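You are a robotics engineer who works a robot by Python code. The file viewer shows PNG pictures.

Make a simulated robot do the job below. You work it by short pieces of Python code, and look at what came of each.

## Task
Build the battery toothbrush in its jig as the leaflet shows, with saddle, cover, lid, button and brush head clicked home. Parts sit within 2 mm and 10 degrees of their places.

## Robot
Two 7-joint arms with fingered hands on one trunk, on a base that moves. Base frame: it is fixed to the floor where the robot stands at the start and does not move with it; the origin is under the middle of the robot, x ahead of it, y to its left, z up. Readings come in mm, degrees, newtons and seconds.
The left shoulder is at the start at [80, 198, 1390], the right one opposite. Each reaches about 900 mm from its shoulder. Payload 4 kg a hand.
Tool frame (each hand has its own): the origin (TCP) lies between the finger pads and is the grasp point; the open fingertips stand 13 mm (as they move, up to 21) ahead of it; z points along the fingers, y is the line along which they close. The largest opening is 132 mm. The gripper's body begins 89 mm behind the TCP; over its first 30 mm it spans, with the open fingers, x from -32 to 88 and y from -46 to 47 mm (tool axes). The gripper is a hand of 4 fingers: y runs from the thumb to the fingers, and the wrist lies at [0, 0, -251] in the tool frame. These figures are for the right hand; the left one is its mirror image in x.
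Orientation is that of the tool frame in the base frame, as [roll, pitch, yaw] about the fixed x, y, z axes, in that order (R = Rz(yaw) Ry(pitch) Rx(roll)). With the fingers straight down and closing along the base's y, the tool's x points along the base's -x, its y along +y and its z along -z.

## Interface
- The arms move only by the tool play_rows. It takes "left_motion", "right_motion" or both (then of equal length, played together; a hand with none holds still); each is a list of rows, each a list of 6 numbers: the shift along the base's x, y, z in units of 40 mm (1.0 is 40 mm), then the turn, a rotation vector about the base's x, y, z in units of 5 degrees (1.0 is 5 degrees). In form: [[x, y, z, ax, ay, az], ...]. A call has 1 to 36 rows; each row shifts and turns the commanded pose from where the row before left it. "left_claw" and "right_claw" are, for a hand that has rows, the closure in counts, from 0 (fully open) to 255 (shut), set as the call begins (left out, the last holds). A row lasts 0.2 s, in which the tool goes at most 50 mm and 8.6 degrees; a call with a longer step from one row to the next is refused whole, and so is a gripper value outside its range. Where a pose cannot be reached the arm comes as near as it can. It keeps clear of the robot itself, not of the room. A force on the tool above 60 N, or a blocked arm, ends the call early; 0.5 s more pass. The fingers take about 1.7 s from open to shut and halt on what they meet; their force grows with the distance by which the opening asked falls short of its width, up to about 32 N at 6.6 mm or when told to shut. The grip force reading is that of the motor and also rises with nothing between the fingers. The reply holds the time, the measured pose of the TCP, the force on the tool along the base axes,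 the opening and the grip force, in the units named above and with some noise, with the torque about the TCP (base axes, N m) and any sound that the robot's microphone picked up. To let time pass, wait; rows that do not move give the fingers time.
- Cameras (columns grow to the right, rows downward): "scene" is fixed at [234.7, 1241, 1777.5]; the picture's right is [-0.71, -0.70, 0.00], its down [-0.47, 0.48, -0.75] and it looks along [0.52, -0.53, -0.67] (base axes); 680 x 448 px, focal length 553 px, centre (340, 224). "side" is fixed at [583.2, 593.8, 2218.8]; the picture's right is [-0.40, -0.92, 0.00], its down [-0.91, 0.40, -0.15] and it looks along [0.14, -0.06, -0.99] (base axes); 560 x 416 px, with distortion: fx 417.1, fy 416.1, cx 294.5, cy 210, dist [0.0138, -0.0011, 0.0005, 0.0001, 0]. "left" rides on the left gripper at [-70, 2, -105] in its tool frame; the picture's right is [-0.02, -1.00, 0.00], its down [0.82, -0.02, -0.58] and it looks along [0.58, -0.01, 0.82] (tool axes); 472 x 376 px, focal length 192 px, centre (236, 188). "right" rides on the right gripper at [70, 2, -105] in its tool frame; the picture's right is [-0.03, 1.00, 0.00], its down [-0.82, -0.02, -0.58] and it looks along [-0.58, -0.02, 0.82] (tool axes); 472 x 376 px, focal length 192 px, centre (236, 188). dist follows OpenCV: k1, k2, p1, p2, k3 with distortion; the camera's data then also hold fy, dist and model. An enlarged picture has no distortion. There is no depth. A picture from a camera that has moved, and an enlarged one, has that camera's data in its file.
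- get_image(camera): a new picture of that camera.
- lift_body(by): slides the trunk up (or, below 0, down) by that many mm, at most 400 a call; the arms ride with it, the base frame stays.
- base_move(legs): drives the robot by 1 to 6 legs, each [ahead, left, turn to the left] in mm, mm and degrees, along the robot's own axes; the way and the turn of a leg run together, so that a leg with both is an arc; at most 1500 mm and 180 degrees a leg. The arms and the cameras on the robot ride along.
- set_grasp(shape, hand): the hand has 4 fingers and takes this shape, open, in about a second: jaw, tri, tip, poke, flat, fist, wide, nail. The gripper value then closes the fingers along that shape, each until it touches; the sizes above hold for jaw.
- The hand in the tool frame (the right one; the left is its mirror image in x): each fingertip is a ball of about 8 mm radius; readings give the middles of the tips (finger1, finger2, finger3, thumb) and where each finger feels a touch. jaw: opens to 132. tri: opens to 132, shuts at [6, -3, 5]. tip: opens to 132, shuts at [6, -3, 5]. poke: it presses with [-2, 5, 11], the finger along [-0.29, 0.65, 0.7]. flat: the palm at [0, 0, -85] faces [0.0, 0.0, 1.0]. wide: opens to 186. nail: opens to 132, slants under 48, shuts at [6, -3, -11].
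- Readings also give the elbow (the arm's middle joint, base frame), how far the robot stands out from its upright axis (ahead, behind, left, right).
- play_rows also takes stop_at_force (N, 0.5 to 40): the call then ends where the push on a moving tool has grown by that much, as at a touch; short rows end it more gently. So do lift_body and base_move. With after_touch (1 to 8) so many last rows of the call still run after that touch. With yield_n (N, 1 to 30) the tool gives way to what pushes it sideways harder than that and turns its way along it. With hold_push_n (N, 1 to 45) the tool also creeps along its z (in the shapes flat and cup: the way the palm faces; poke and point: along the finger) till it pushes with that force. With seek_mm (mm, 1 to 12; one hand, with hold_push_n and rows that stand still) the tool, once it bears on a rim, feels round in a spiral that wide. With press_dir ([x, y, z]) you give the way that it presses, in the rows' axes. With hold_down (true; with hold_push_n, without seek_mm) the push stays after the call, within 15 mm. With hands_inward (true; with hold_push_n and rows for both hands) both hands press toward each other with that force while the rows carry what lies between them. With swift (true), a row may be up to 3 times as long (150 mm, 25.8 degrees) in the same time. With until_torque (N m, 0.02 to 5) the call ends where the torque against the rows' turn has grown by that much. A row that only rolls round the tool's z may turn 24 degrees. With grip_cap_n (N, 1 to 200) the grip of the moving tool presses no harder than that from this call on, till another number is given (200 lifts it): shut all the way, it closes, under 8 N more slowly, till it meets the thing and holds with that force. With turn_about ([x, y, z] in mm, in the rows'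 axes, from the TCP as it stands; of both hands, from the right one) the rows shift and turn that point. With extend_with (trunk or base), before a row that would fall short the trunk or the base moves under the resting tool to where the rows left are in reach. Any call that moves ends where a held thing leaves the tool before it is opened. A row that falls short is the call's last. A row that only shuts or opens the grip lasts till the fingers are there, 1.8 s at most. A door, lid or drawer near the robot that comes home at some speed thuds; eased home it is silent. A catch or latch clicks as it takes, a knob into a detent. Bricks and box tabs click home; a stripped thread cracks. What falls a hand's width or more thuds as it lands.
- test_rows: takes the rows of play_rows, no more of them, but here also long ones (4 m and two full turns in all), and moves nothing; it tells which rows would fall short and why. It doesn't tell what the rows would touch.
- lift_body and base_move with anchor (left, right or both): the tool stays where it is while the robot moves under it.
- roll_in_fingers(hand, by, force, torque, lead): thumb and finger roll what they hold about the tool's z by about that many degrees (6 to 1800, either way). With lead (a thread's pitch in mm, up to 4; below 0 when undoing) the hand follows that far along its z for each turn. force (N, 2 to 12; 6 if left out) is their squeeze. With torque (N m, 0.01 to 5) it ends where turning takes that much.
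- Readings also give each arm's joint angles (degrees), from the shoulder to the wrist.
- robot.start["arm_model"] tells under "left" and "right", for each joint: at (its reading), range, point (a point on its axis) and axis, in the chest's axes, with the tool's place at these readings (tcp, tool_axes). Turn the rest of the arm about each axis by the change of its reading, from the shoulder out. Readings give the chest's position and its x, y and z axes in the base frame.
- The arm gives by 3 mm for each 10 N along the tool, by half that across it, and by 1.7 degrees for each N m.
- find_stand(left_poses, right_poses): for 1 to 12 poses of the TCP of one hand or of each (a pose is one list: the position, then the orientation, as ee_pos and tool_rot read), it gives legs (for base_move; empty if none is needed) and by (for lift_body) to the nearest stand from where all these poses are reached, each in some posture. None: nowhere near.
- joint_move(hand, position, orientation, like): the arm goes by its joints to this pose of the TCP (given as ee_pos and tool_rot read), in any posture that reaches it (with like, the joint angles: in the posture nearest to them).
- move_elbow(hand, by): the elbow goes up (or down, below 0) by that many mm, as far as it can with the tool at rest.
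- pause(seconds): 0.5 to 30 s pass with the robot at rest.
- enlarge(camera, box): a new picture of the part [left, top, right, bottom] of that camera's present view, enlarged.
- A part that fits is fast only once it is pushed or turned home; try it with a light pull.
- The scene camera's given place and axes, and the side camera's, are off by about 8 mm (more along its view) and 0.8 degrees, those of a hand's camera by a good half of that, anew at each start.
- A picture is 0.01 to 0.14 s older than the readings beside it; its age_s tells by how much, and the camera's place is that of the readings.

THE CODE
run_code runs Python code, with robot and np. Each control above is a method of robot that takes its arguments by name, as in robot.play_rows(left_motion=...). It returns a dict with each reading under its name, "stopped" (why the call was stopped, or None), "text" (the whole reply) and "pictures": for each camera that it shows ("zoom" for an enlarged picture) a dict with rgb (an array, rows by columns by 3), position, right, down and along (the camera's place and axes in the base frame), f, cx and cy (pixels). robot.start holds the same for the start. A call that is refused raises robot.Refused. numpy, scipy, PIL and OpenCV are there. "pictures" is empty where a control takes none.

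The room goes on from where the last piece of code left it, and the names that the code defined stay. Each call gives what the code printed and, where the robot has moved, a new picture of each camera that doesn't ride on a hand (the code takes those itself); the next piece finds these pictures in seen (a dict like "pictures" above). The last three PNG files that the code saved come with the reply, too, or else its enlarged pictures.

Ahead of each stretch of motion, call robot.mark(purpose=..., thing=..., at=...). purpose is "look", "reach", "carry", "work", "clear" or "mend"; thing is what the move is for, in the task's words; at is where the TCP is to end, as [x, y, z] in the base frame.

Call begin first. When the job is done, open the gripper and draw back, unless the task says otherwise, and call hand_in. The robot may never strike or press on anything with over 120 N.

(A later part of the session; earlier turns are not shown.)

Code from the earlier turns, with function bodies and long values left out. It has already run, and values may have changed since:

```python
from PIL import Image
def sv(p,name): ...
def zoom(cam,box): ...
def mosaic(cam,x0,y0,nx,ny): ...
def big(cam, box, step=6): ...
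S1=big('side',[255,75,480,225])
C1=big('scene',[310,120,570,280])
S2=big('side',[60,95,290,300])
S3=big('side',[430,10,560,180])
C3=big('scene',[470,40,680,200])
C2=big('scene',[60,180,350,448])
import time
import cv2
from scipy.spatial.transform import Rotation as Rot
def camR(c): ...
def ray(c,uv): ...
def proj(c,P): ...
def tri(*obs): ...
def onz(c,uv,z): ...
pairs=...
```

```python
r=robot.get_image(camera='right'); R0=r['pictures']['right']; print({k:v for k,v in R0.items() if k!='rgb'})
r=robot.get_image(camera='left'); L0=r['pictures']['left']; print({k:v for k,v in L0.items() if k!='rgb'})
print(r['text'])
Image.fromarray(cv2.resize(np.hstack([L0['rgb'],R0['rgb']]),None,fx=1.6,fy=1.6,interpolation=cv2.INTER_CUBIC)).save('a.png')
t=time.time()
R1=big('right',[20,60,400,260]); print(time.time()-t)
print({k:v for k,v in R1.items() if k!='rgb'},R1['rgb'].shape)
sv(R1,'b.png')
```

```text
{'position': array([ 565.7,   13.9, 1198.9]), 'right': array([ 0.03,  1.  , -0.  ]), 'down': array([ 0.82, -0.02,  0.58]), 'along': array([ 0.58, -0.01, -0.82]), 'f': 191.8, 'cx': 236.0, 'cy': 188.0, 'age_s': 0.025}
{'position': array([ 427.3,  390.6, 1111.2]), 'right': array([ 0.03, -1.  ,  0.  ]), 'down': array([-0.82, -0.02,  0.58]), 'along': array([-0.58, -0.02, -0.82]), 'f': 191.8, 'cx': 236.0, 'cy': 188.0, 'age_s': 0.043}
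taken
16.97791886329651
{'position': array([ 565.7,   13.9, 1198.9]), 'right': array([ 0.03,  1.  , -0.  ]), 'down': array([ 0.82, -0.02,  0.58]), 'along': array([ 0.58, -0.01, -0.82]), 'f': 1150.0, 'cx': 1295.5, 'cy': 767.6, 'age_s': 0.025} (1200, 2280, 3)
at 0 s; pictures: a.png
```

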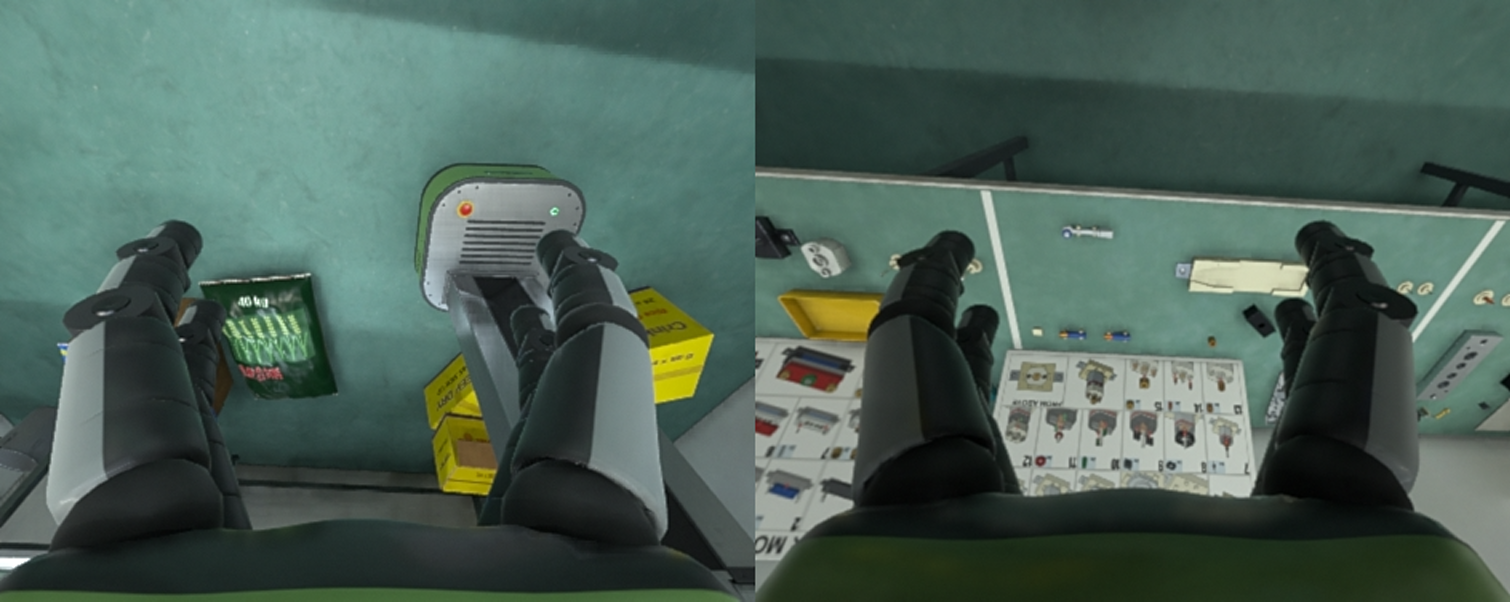

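View /workdir/runs/start0/b.png

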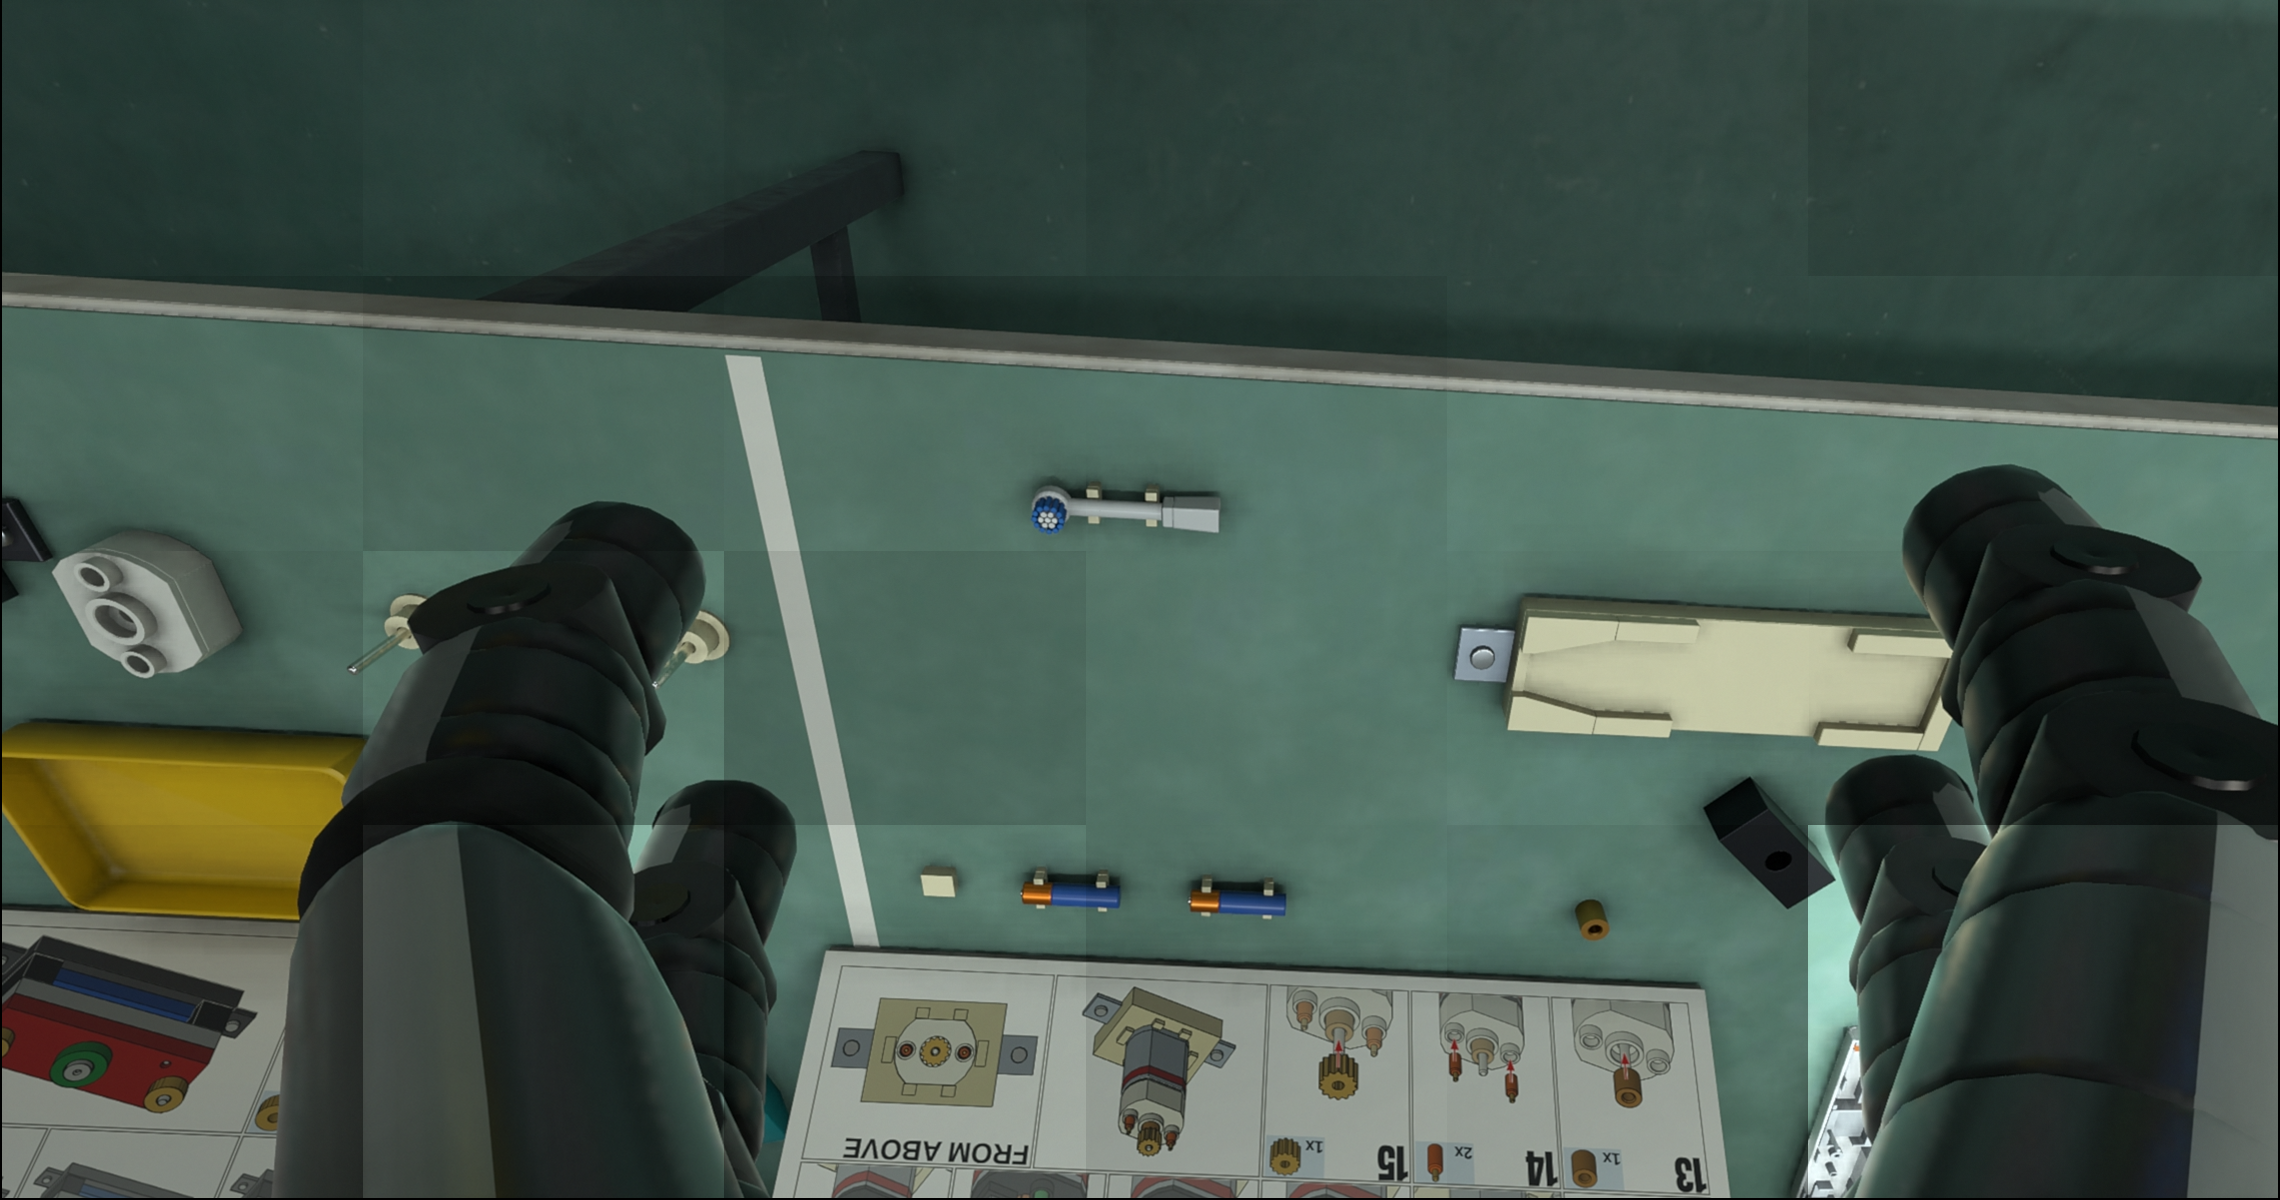

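```python
np.set_printoptions(precision=4,suppress=True,linewidth=160)
ps=[]
for i in range(6):
    r=robot.get_image(camera='right'); p=r['pictures']['right']
    print(p['position'],p['right'],p['along'],p['age_s'],list(r.keys()))
for i in range(3):
    p=zoom('right',[100,100,178.67,162.67]); print(p['position'],p['right'],p['along'],p['f'],p['cx'],p['cy'])
np.set_printoptions(precision=2,suppress=True,linewidth=160)
from PIL import ImageDraw
def crop(c,uv,half,scale=4,grid=0):
    hw,hh=(half,half) if np.isscalar(half) else half
    x0,y0=int(round(uv[0]-hw)),int(round(uv[1]-hh))
    M=np.array([[scale,0,-scale*x0],[0,scale,-scale*y0]],float)
    im=cv2.warpAffine(c['rgb'],M,(int(2*hw*scale),int(2*hh*scale)),flags=cv2.INTER_CUBIC)
    d=dict(c); d['rgb']=im; d['f']=c['f']*scale; d['cx']=(c['cx']-x0)*scale; d['cy']=(c['cy']-y0)*scale
    return d
def sheet(ims,ncol):
    ims=[i['rgb'] if isinstance(i,dict) else i for i in ims]
    h=max(i.shape[0] for i in ims);w=max(i.shape[1] for i in ims)
    n=len(ims);nr=(n+ncol-1)//ncol
    out=np.zeros((nr*h,ncol*w,3),np.uint8)
    for k,i in enumerate(ims):
        out[(k//ncol)*h:(k//ncol)*h+i.shape[0],(k%ncol)*w:(k%ncol)*w+i.shape[1]]=i
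    return out
def save(a,name):
    a=a['rgb'] if isinstance(a,dict) else a
    Image.fromarray(a).save(name)
save(sheet([crop(S1,(345,205),(150,135),2.5),crop(C1,(305,395),(150,135),2.5)],2),'a.png')
save(sheet([crop(S1,(112,511),30,5),crop(C1,(181,715),30,5),crop(S1,(388,656),30,5),crop(C1,(613,745),30,5),
 crop(S3,(297,464),30,5),crop(C3,(295,541),30,5),crop(C1,(540,797),30,5),crop(C1,(462,575),30,5),
 crop(S1,(258,309),30,5),crop(C1,(257,499),30,5),crop(C1,(500,680),30,5),crop(C1,(570,640),30,5)],4),'b.png')
```

```text
[ 565.7   13.9 1198.9] [ 0.0256  0.9997 -0.    ] [ 0.5763 -0.0147 -0.8171] 0.025 ['stopped', 'text', 'taken', 'pictures']
[ 565.7   13.9 1198.9] [ 0.0256  0.9997 -0.    ] [ 0.5763 -0.0147 -0.8171] 0.025 ['stopped', 'text', 'taken', 'pictures']
[ 565.7   13.9 1198.9] [ 0.0256  0.9997 -0.    ] [ 0.5763 -0.0147 -0.8171] 0.025 ['stopped', 'text', 'taken', 'pictures']
[ 565.7   13.9 1198.9] [ 0.0256  0.9997 -0.    ] [ 0.5763 -0.0147 -0.8171] 0.025 ['stopped', 'text', 'taken', 'pictures']
[ 565.7   13.9 1198.9] [ 0.0256  0.9997 -0.    ] [ 0.5763 -0.0147 -0.8171] 0.025 ['stopped', 'text', 'taken', 'pictures']
[ 565.7   13.9 1198.9] [ 0.0256  0.9997 -0.    ] [ 0.5763 -0.0147 -0.8171] 0.025 ['stopped', 'text', 'taken', 'pictures']
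[ 565.7   13.9 1198.9] [ 0.0256  0.9997 -0.    ] [ 0.5763 -0.0147 -0.8171] 1150.0 815.6 527.7
[ 565.7   13.9 1198.9] [ 0.0256  0.9997 -0.    ] [ 0.5763 -0.0147 -0.8171] 1150.0 815.6 527.7
[ 565.7   13.9 1198.9] [ 0.0256  0.9997 -0.    ] [ 0.5763 -0.0147 -0.8171] 1150.0 815.6 527.7
at 0 s; pictures: a.png, b.png
```

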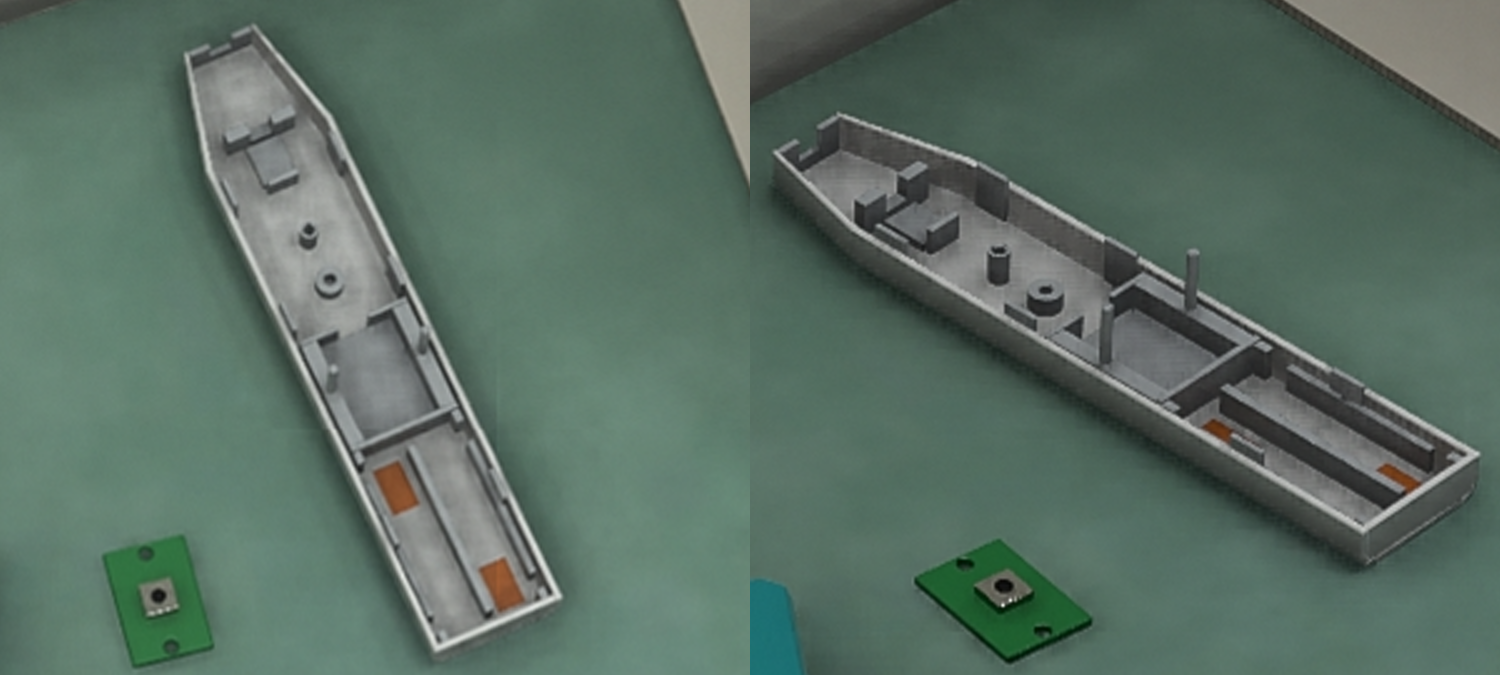

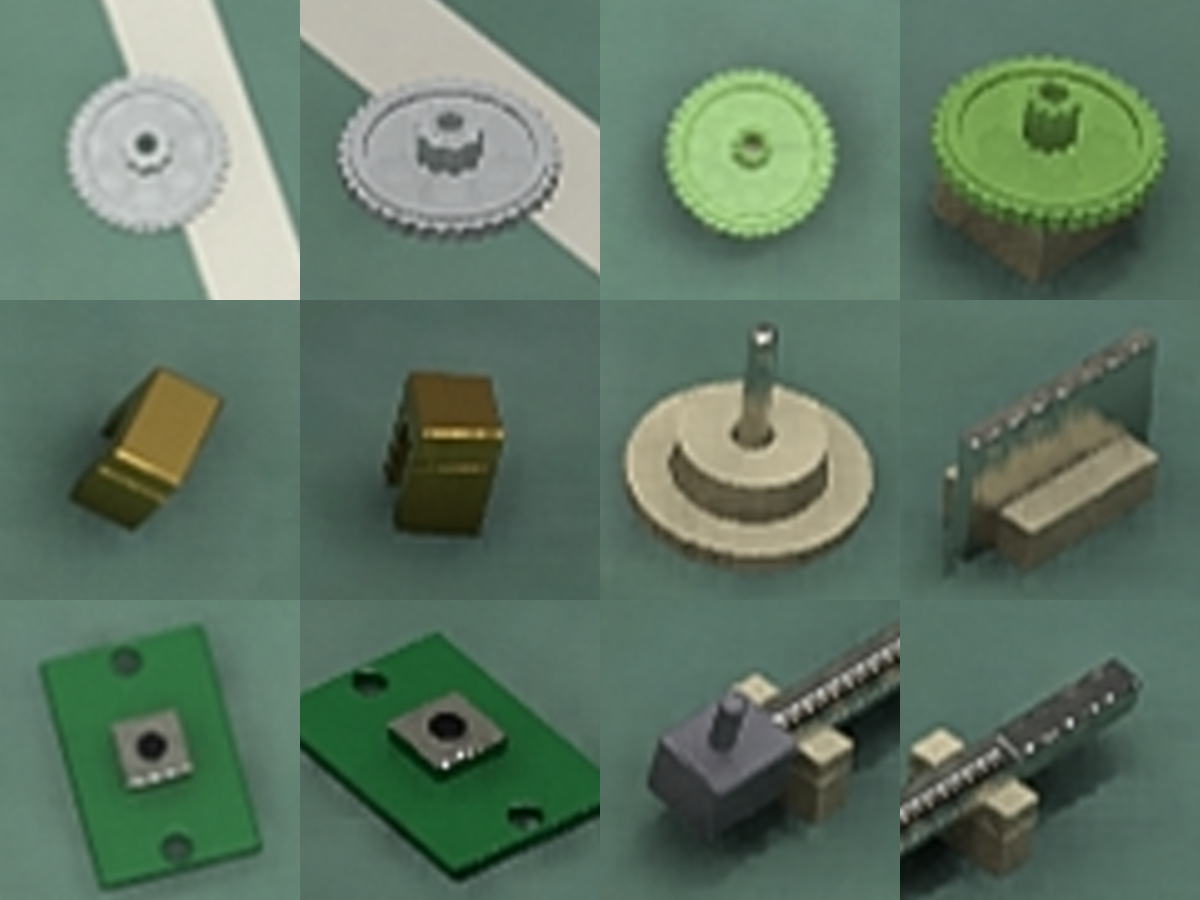

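```python
def poseR(rpy): return Rot.from_euler('xyz',rpy,degrees=True).as_matrix()
def draw(c,pts=None,lines=None,col=(255,0,0),r=3):
    d=dict(c); im=c['rgb'].copy()
    if pts is not None:
        for P in np.atleast_2d(pts):
            u=proj(c,P); 
            if np.all(np.abs(u)<1e5): cv2.drawMarker(im,(int(round(u[0])),int(round(u[1]))),col,cv2.MARKER_CROSS,2*r+1,1)
    if lines is not None:
        for L in lines:
            u=proj(c,np.array(L,float))
            if np.all(np.abs(u)<1e5): cv2.polylines(im,[np.round(u*16).astype(np.int32)],False,col,1,cv2.LINE_AA,4)
    d['rgb']=im; return d
def ortho(c,z,x0,x1,y0,y1,res):
    # picture: up = +x, left = +y
    xs=np.arange(x1,x0,-res); ys=np.arange(y1,y0,-res)
    X,Y=np.meshgrid(xs,ys,indexing='ij')
    u=proj(c,np.stack([X,Y,np.full_like(X,z)],-1)).astype(np.float32)
    return cv2.remap(c['rgb'],u[...,0],u[...,1],cv2.INTER_CUBIC)
SA=big('side',[0,0,560,416]); CA=big('scene',[0,0,680,448])
print(SA['rgb'].shape,CA['rgb'].shape)
st=robot.start
tips=[]
for h in ('left','right'):
    R=poseR(st[h+'_tool_rot']); tips+=[np.array(st[h+'_ee_pos'])+R@np.array(t) for t in st[h+'_fingertips']]
tips=np.array(tips); print(tips)
ims=[]
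for c in (SA,CA):
    for k in (0,4):
        cc=crop(c,proj(c,tips[k:k+4].mean(0)),(260,220),1.3)
        ims.append(draw(cc,tips[k:k+4],r=6))
save(sheet(ims,2),'a.png')
save(np.vstack([ortho(c,790,600,1300,-500,1250,1.2) for c in (SA,CA)]),'b.png')
```

```text
(2494, 3335, 3) (2687, 4082, 3)
[[ 376.29  461.7   999.77]
 [ 340.69  463.   1000.23]
 [ 340.69  314.8   999.73]
 [ 377.39  314.4  1000.27]
 [ 616.1    86.01 1086.83]
 [ 651.6    85.81 1087.03]
 [ 651.7   -61.59 1087.17]
 [ 615.4   -62.59 1087.77]]
at 0 s; pictures: a.png, b.png
```

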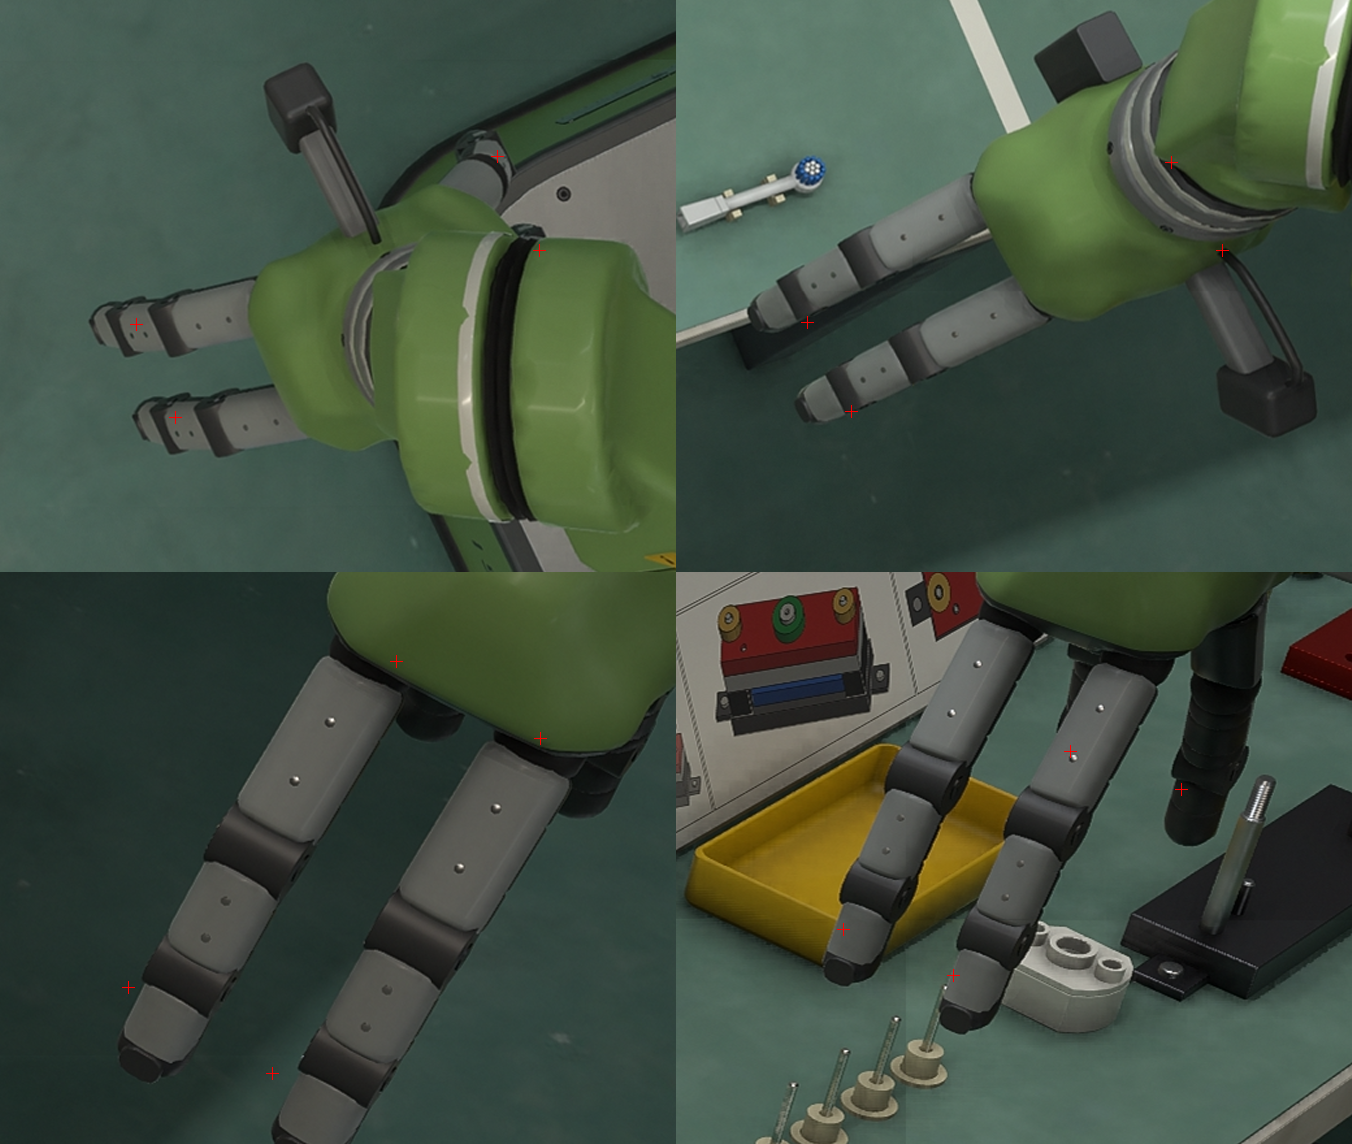

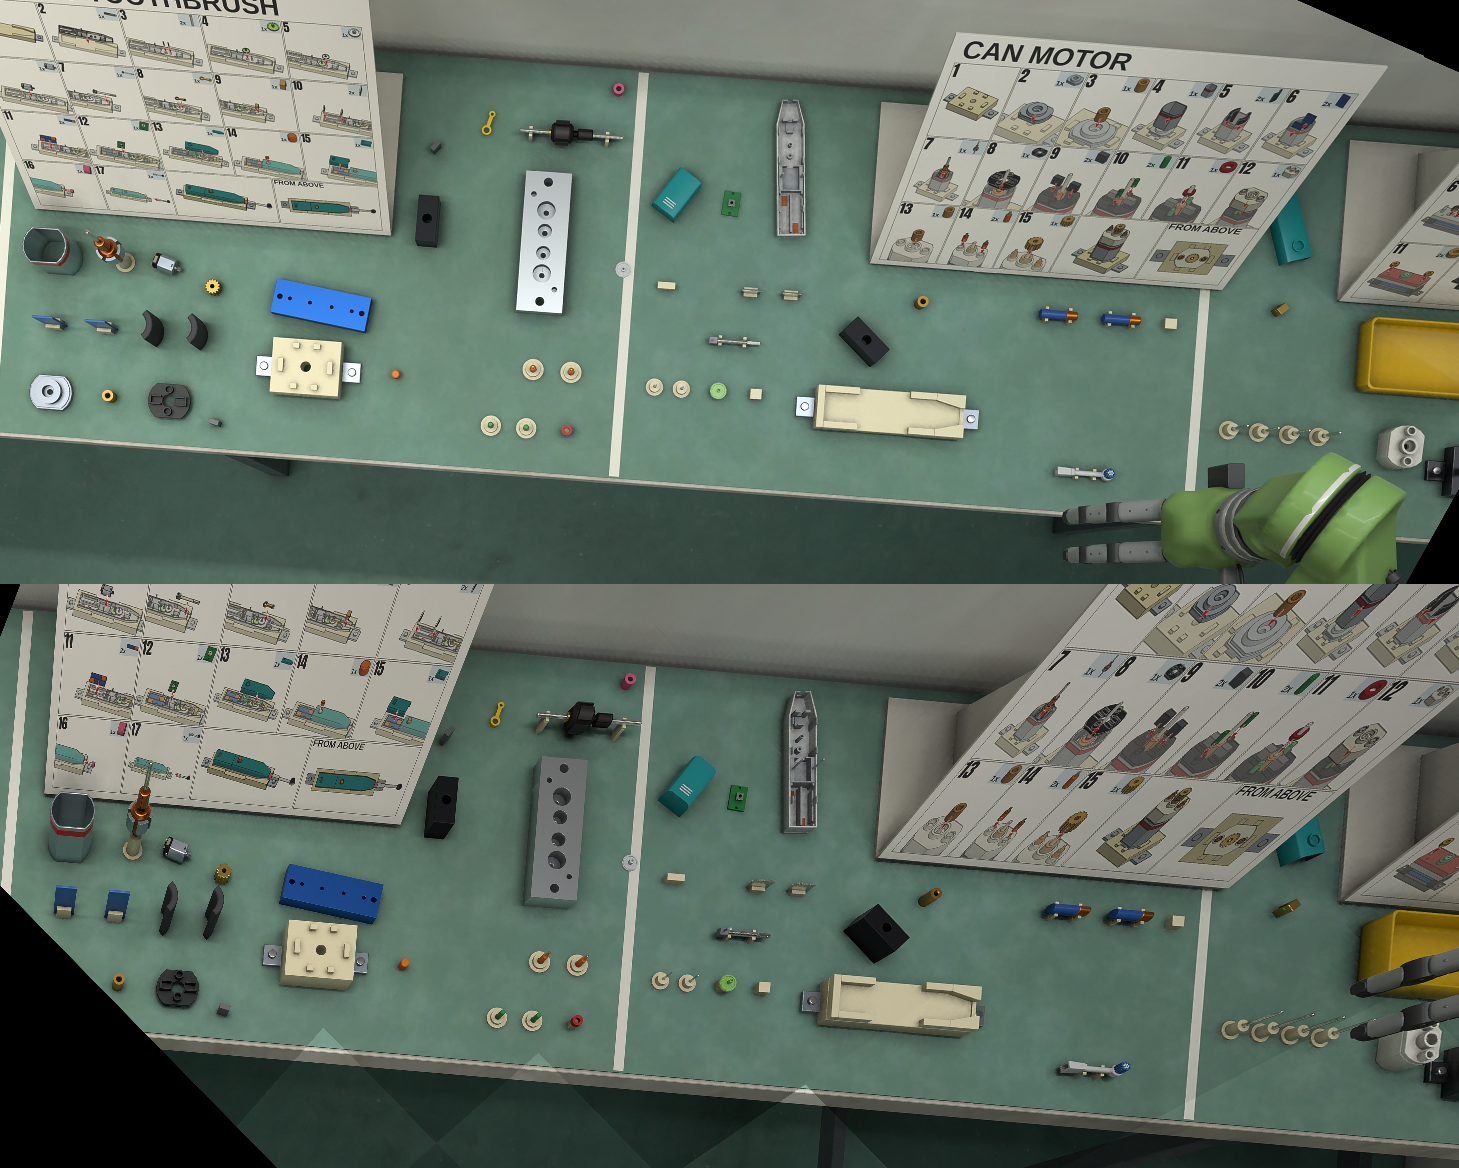

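```python
from scipy.sparse import lil_matrix
CAL={k:np.zeros(6) for k in ('side','scene','left','right')}
def orth(R):
    U,_,Vt=np.linalg.svd(R); return U@Vt
def fix(c,kind,p=None,e=None):
    p=CAL[kind] if p is None else p
    pos0=np.array(c.get('pos0',c['position']),float); R0_=c.get('R0',None)
    if R0_ is None: R0_=orth(camR(c))
    d=dict(c); d['pos0']=pos0; d['R0']=R0_; d['kind']=kind
    R=Rot.from_rotvec(np.radians(p[3:])).as_matrix()@R0_
    pos=pos0+p[:3]@R0_
    if e is not None:
        pos=pos+e[:3]; R=R@Rot.from_rotvec(np.radians(e[3:])).as_matrix().T
    d['position']=pos; d['right'],d['down'],d['along']=R
    return d
V={}   # views
for n,c,k in [('S1',S1,'side'),('S2',S2,'side'),('S3',S3,'side'),('SA',SA,'side'),('C1',C1,'scene'),('C2',C2,'scene'),('C3',C3,'scene'),('CA',CA,'scene'),('R1',R1,'right')]:
    V[n]=fix(c,k)
OBS=[]  # (view, point, u, v, sigma)
ONTABLE=set(); KNOWN={}
ZT=[790.0]
def BA(verbose=True,zt_prior=None):
    pts=sorted({o[1] for o in OBS}); 
    cnt={p:0 for p in pts}
    for o in OBS: cnt[o[1]]+=1
    pts=[p for p in pts if cnt[p]>=2 or p in KNOWN]; pi={p:i for i,p in enumerate(pts)}
    obs=[o for o in OBS if o[1] in pi]
    kinds=list(CAL); hv=sorted({V[o[0]].get('pose',o[0]) for o in obs if V[o[0]]['kind'] in('left','right')}); hi={v:i for i,v in enumerate(hv)}
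    P0=[]
    byp={}
    for o in obs: byp.setdefault(o[1],[]).append(o)
    for p in pts:
        P0.append(KNOWN[p][0] if p in KNOWN else tri(*[(fix(V[o[0]],V[o[0]]['kind']),o[2:4]) for o in byp[p]])[0])
    n0=24+6*len(hv)+1
    x0=np.concatenate([CAL[k] for k in kinds]+[np.zeros(6*len(hv)),ZT,np.ravel(P0)])
    views=sorted({o[0] for o in obs}); idx={v:[i for i,o in enumerate(obs) if o[0]==v] for v in views}
    UV=np.array([o[2:4] for o in obs],float); SG=np.array([o[4] for o in obs],float); PI=np.array([pi[o[1]] for o in obs])
    tab=[pi[p] for p in pts if p in ONTABLE]; kn=[p for p in pts if p in KNOWN]
    pri=np.concatenate([[6,6,10,.6,.6,.6] if k in('side','scene') else [3,3,5,.35,.35,.35] for k in kinds])
    light={v:{k:x for k,x in V[v].items() if k!='rgb'} for v in views}
    def cams(x):
        out={}
        for v in views:
            k=V[v]['kind']; j=kinds.index(k); hvn=V[v].get('pose',v)
            out[v]=fix(light[v],k,x[6*j:6*j+6],x[24+6*hi[hvn]:30+6*hi[hvn]] if hvn in hi else None)
        return out
    def res(x):
        P=x[n0:].reshape(-1,3); r=np.zeros((len(obs),2)); cs=cams(x)
        for v in views: r[idx[v]]=proj(cs[v],P[PI[idx[v]]])-UV[idx[v]]
        r=r/SG[:,None]
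        nr=np.linalg.norm(r,axis=1,keepdims=True)+1e-9
        r=r*np.sqrt(np.log1p(nr**2/4)*4)/nr
        return np.concatenate([r.ravel(),x[:24]/pri,(x[24:n0-1].reshape(-1,6)/[.25,.25,.25,.05,.05,.05]).ravel(),[(x[n0-1]-(zt_prior or (790,10))[0])/(zt_prior or (790,10))[1]],(P[tab,2]-x[n0-1])/0.3]+[(P[pi[p]]-KNOWN[p][0])/KNOWN[p][1] for p in kn])
    x=x0.copy(); lam=1e-3
    import scipy.sparse as sp, scipy.sparse.linalg as spl
    m=len(res(x)); 
    rowpt=np.full(m,-1); rowpt[:2*len(obs)]=np.repeat(PI,2); b=2*len(obs)+n0
    rowpt[b:b+len(tab)]=tab; rowpt[b+len(tab):]=np.repeat([pi[p] for p in kn],3)
    rr=np.where(rowpt>=0)[0]
    for it in range(40):
        r0=res(x); cols=[]
        Jc=np.zeros((m,n0))
        for j in range(n0):
            xx=x.copy(); xx[j]+=1e-4; Jc[:,j]=(res(xx)-r0)/1e-4
        data=[];ri=[];ci=[]
        for a in range(3):
            xx=x.copy(); xx[n0+a::3]+=1e-4; d=(res(xx)-r0)/1e-4
            data+=list(d[rr]);ri+=list(rr);ci+=list(3*rowpt[rr]+a)
        J=sp.hstack([sp.csr_matrix(Jc),sp.csr_matrix((data,(ri,ci)),shape=(m,3*len(pts)))]).tocsc()
        H=(J.T@J).tocsc(); g=J.T@r0
        while True:
            dx=spl.spsolve(H+lam*sp.identity(H.shape[0]),-g)
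            if res(x+dx)@res(x+dx)<=r0@r0 or lam>1e5: break
            lam*=10
        x=x+dx; lam=max(lam/10,1e-6)
        if r0@r0-res(x)@res(x)<1e-2: break
    E=np.zeros((H.shape[0],n0));E[:n0]=np.eye(n0)
    sd=np.sqrt(np.diag(spl.splu(H+1e-9*sp.identity(H.shape[0])).solve(E)[:n0]))
    for j,k in enumerate(kinds): CAL[k]=x[6*j:6*j+6].copy()
    ZT[0]=x[n0-1]
    cs=cams(x)
    for v in V:
        V[v]=dict(V[v],**cs[v]) if v in cs else fix(V[v],V[v]['kind'])
    P=x[n0:].reshape(-1,3)
    global PTS; PTS={p:P[pi[p]] for p in pts}
    if verbose:
        for j,k in enumerate(kinds): print(k,CAL[k],'sd',sd[6*j:6*j+6])
        print('zt',ZT[0],sd[n0-1],'its',it)
        for v in views:
            e=np.linalg.norm(proj(cs[v],P[PI[idx[v]]])-UV[idx[v]],axis=1); hvn=V[v].get('pose',v)
            print(v,len(e),'med',round(float(np.median(e)),2),'p90',round(float(np.percentile(e,90)),2),x[24+6*hi[hvn]:30+6*hi[hvn]] if hvn in hi else '')
nm={id(S1):'S1',id(S2):'S2',id(S3):'S3',id(C1):'C1',id(C2):'C2',id(C3):'C3'}
for k,v in pairs.items():
    if k=='tape': continue
    for c,uv in v: OBS.append((nm[id(c)],k,uv[0],uv[1],1.5))
OBS+=[('R1','brush',1047,519,1.5),('R1','boltR',1482,657,1.5),('S1','boltR',879,506,1.5),('R1','block',1778,860,1.5),('R1','bush',1594,929,1.5),('R1','pad3',938,884,1.5),
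('R1','lfL',1704,990,2),('S1','lfL',561,308,2),('C1','lfL',605,408,2),('R1','lfR',826,951,2),('S1','lfR',1215,88,2),('C1','lfR',1146,96,2),
('R1','tapeR',743,357,1.5),('C3','tapeR',620,828,1.5),('S2','tapeLb',1157,30,1.5),('C2','tapeLb',1363,93,1.5)]
ONTABLE|={'tapeR','tapeLb'}
# rough fingertip picks in the fixed cameras
def uncrop(c,k,uv):
    ctr=proj(c,tips[k:k+4].mean(0)); return (round(ctr[0]-260)+uv[0]/1.3, round(ctr[1]-220)+uv[1]/1.3)
for v,c,k,j,uv in [('SA',SA,0,0,(108,326)),('SA',SA,0,1,(150,418)),('SA',SA,4,5,(772-676,312)),('SA',SA,4,4,(819-676,400)),
                   ('CA',CA,0,0,(152,1048-572)),('CA',CA,4,5,(852-676,960-572)),('CA',CA,4,4,(970-676,1008-572)),('CA',CA,4,7,(1191-676,822-572))]:
    u=uncrop(c,k,uv); OBS.append((v,'tip%d'%j,u[0],u[1],4)); KNOWN['tip%d'%j]=(tips[j],0.5)
BA()
for k,p in PTS.items(): print(k,p)
```

```text
side [ 6.59  1.12  4.72 -0.06 -0.28 -0.39] sd [4.27 4.39 3.48 0.2  0.2  0.13]
scene [-0.81 -3.95 15.92 -0.34 -0.13  0.08] sd [3.01 3.68 4.   0.17 0.13 0.12]
left [0. 0. 0. 0. 0. 0.] sd [3.   3.   5.   0.35 0.35 0.35]
right [-0.96 -1.25 -3.47 -0.29  0.21  0.08] sd [2.27 2.06 2.02 0.25 0.24 0.18]
zt 800.1603001311986 2.8581001715375542 its 11
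C1 11 med 0.32 p90 1.27 
C2 7 med 0.06 p90 0.33 
C3 3 med 0.2 p90 0.29 
CA 4 med 2.78 p90 3.18 
R1 8 med 0.37 p90 1.23 [-0.01 -0.01  0.   -0.    0.01 -0.  ]
S1 12 med 0.45 p90 0.75 
S2 7 med 0.07 p90 0.43 
S3 2 med 0.29 p90 0.34 
SA 4 med 1.89 p90 2.26 
block [877.87 207.07 824.47]
boltL [803.79 275.73 805.76]
boltR [787.46  78.77 805.38]
brush [720.86 -80.52 817.58]
bush [924.74 137.54 814.39]
bush2 [ 820.35 1095.72  816.56]
button [844.23 759.38 810.81]
collar [1179.21  493.21  809.48]
coverhole [ 985.94 -302.94  818.84]
ggear [821.6  379.58 814.79]
lfL [972.26 197.57 806.59]
lfR [ 937.88 -220.33  805.85]
linkbig [1132.86  650.2   805.62]
motorjig [851.69 862.52 821.47]
pad1 [818.3  334.01 808.07]
pad3 [ 898.54 -159.1   806.24]
pcb [1044.55  360.96  806.08]
pinion [947.7  973.06 815.21]
saddle [ 912.87 -286.15  813.52]
tapeLb [1201.71  462.16  800.17]
tapeR [ 667.1  -179.7   800.16]
tip0 [376.15 461.82 999.69]
tip1 [ 340.67  462.99 1000.24]
tip4 [ 616.07   85.93 1086.89]
tip5 [ 651.73   85.83 1087.06]
tip7 [ 615.49  -62.55 1087.74]
wgear [967.28 489.42 806.29]
at 0 s; pictures: none, as the robot has not moved
```

```python
def unit(v): v=np.asarray(v,float); return v/np.linalg.norm(v)
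def onplane(c,uv,P0,n):
    o,d=ray(c,uv); return o+d*((P0-o)@n)/(d@n)
def toA(c,uv,A): return ((uv[0]-c['cx'])/c['f']*A['f']+A['cx'],(uv[1]-c['cy'])/c['f']*A['f']+A['cy'])
# can motor leaflet: the '7' and '8' cell corners
p7=tri((V['S1'],(559,45)),(V['C1'],(508,36)))
print(p7, tri((V['S1'],(566,175)),(V['C1'],(563,212))))
# toothbrush leaflet corners
tbBR=tri((V['S2'],(806,517)),(V['C2'],(1110,643))); tbBL=tri((V['S2'],(104,753)),(V['C2'],(29,1269))); tb5=tri((V['S2'],(602,166)),(V['C2'],(813,12)))
print(tbBR,tbBL,tb5)
def plane3(a,b,c):
    u=unit(b-a); n=unit(np.cross(b-a,c-a)); return dict(o=a,u=u,v=np.cross(n,u),n=n)
PL={'can':plane3(PTS['lfL'],PTS['lfR'],p7[0]),'tb':plane3(tbBL[0],tbBR[0],tb5[0])}
print(PL)
def rend(c,o,u,v,nu,nv,res,gray=False):
    # picture centred on o; right = u, up = v
    a=(np.arange(nu)-(nu-1)/2)*res; b=-(np.arange(nv)-(nv-1)/2)*res
    P=o+a[None,:,None]*u+b[:,None,None]*v
    if ((P-c['position'])@c['along']).min()<5: return None
    m=proj(c,P).astype(np.float32)
    im=cv2.remap(c['rgb'],m[...,0],m[...,1],cv2.INTER_CUBIC)
    return cv2.cvtColor(im,cv2.COLOR_RGB2GRAY).astype(np.float32) if gray else im
ims=[]
for v in ('CA','SA','R1'):
    p=PL['can']; ims.append(rend(V[v],p['o']+210*p['u']+150*p['v'],p['u'],p['v'],660,480,0.68))
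save(sheet(ims,2),'a.png')
p=PL['tb']; save(rend(V['CA'],p['o']+210*p['u']+140*p['v'],p['u'],p['v'],1700,1160,0.25),'b.png')
```

```text
(array([1061.98,  178.74,  962.47]), [0.33, 0.33]) (array([1018.16,  183.93,  888.83]), [0.78, 0.78])
(array([1007.15,  764.75,  808.75]), [0.11, 0.11]) (array([1043.  , 1180.96,  807.33]), [0.33, 0.33]) (array([1142.13,  761.28, 1040.5 ]), [0.3, 0.3])
{'can': {'o': array([972.26, 197.57, 806.59]), 'u': array([-0.08, -1.  , -0.  ]), 'v': array([ 0.5 , -0.04,  0.86]), 'n': array([-0.86,  0.07,  0.5 ])}, 'tb': {'o': array([1043.  , 1180.96,  807.33]), 'u': array([-0.09, -1.  ,  0.  ]), 'v': array([ 0.5 , -0.04,  0.86]), 'n': array([-0.86,  0.08,  0.5 ])}}
at 0 s; pictures: a.png, b.png
```

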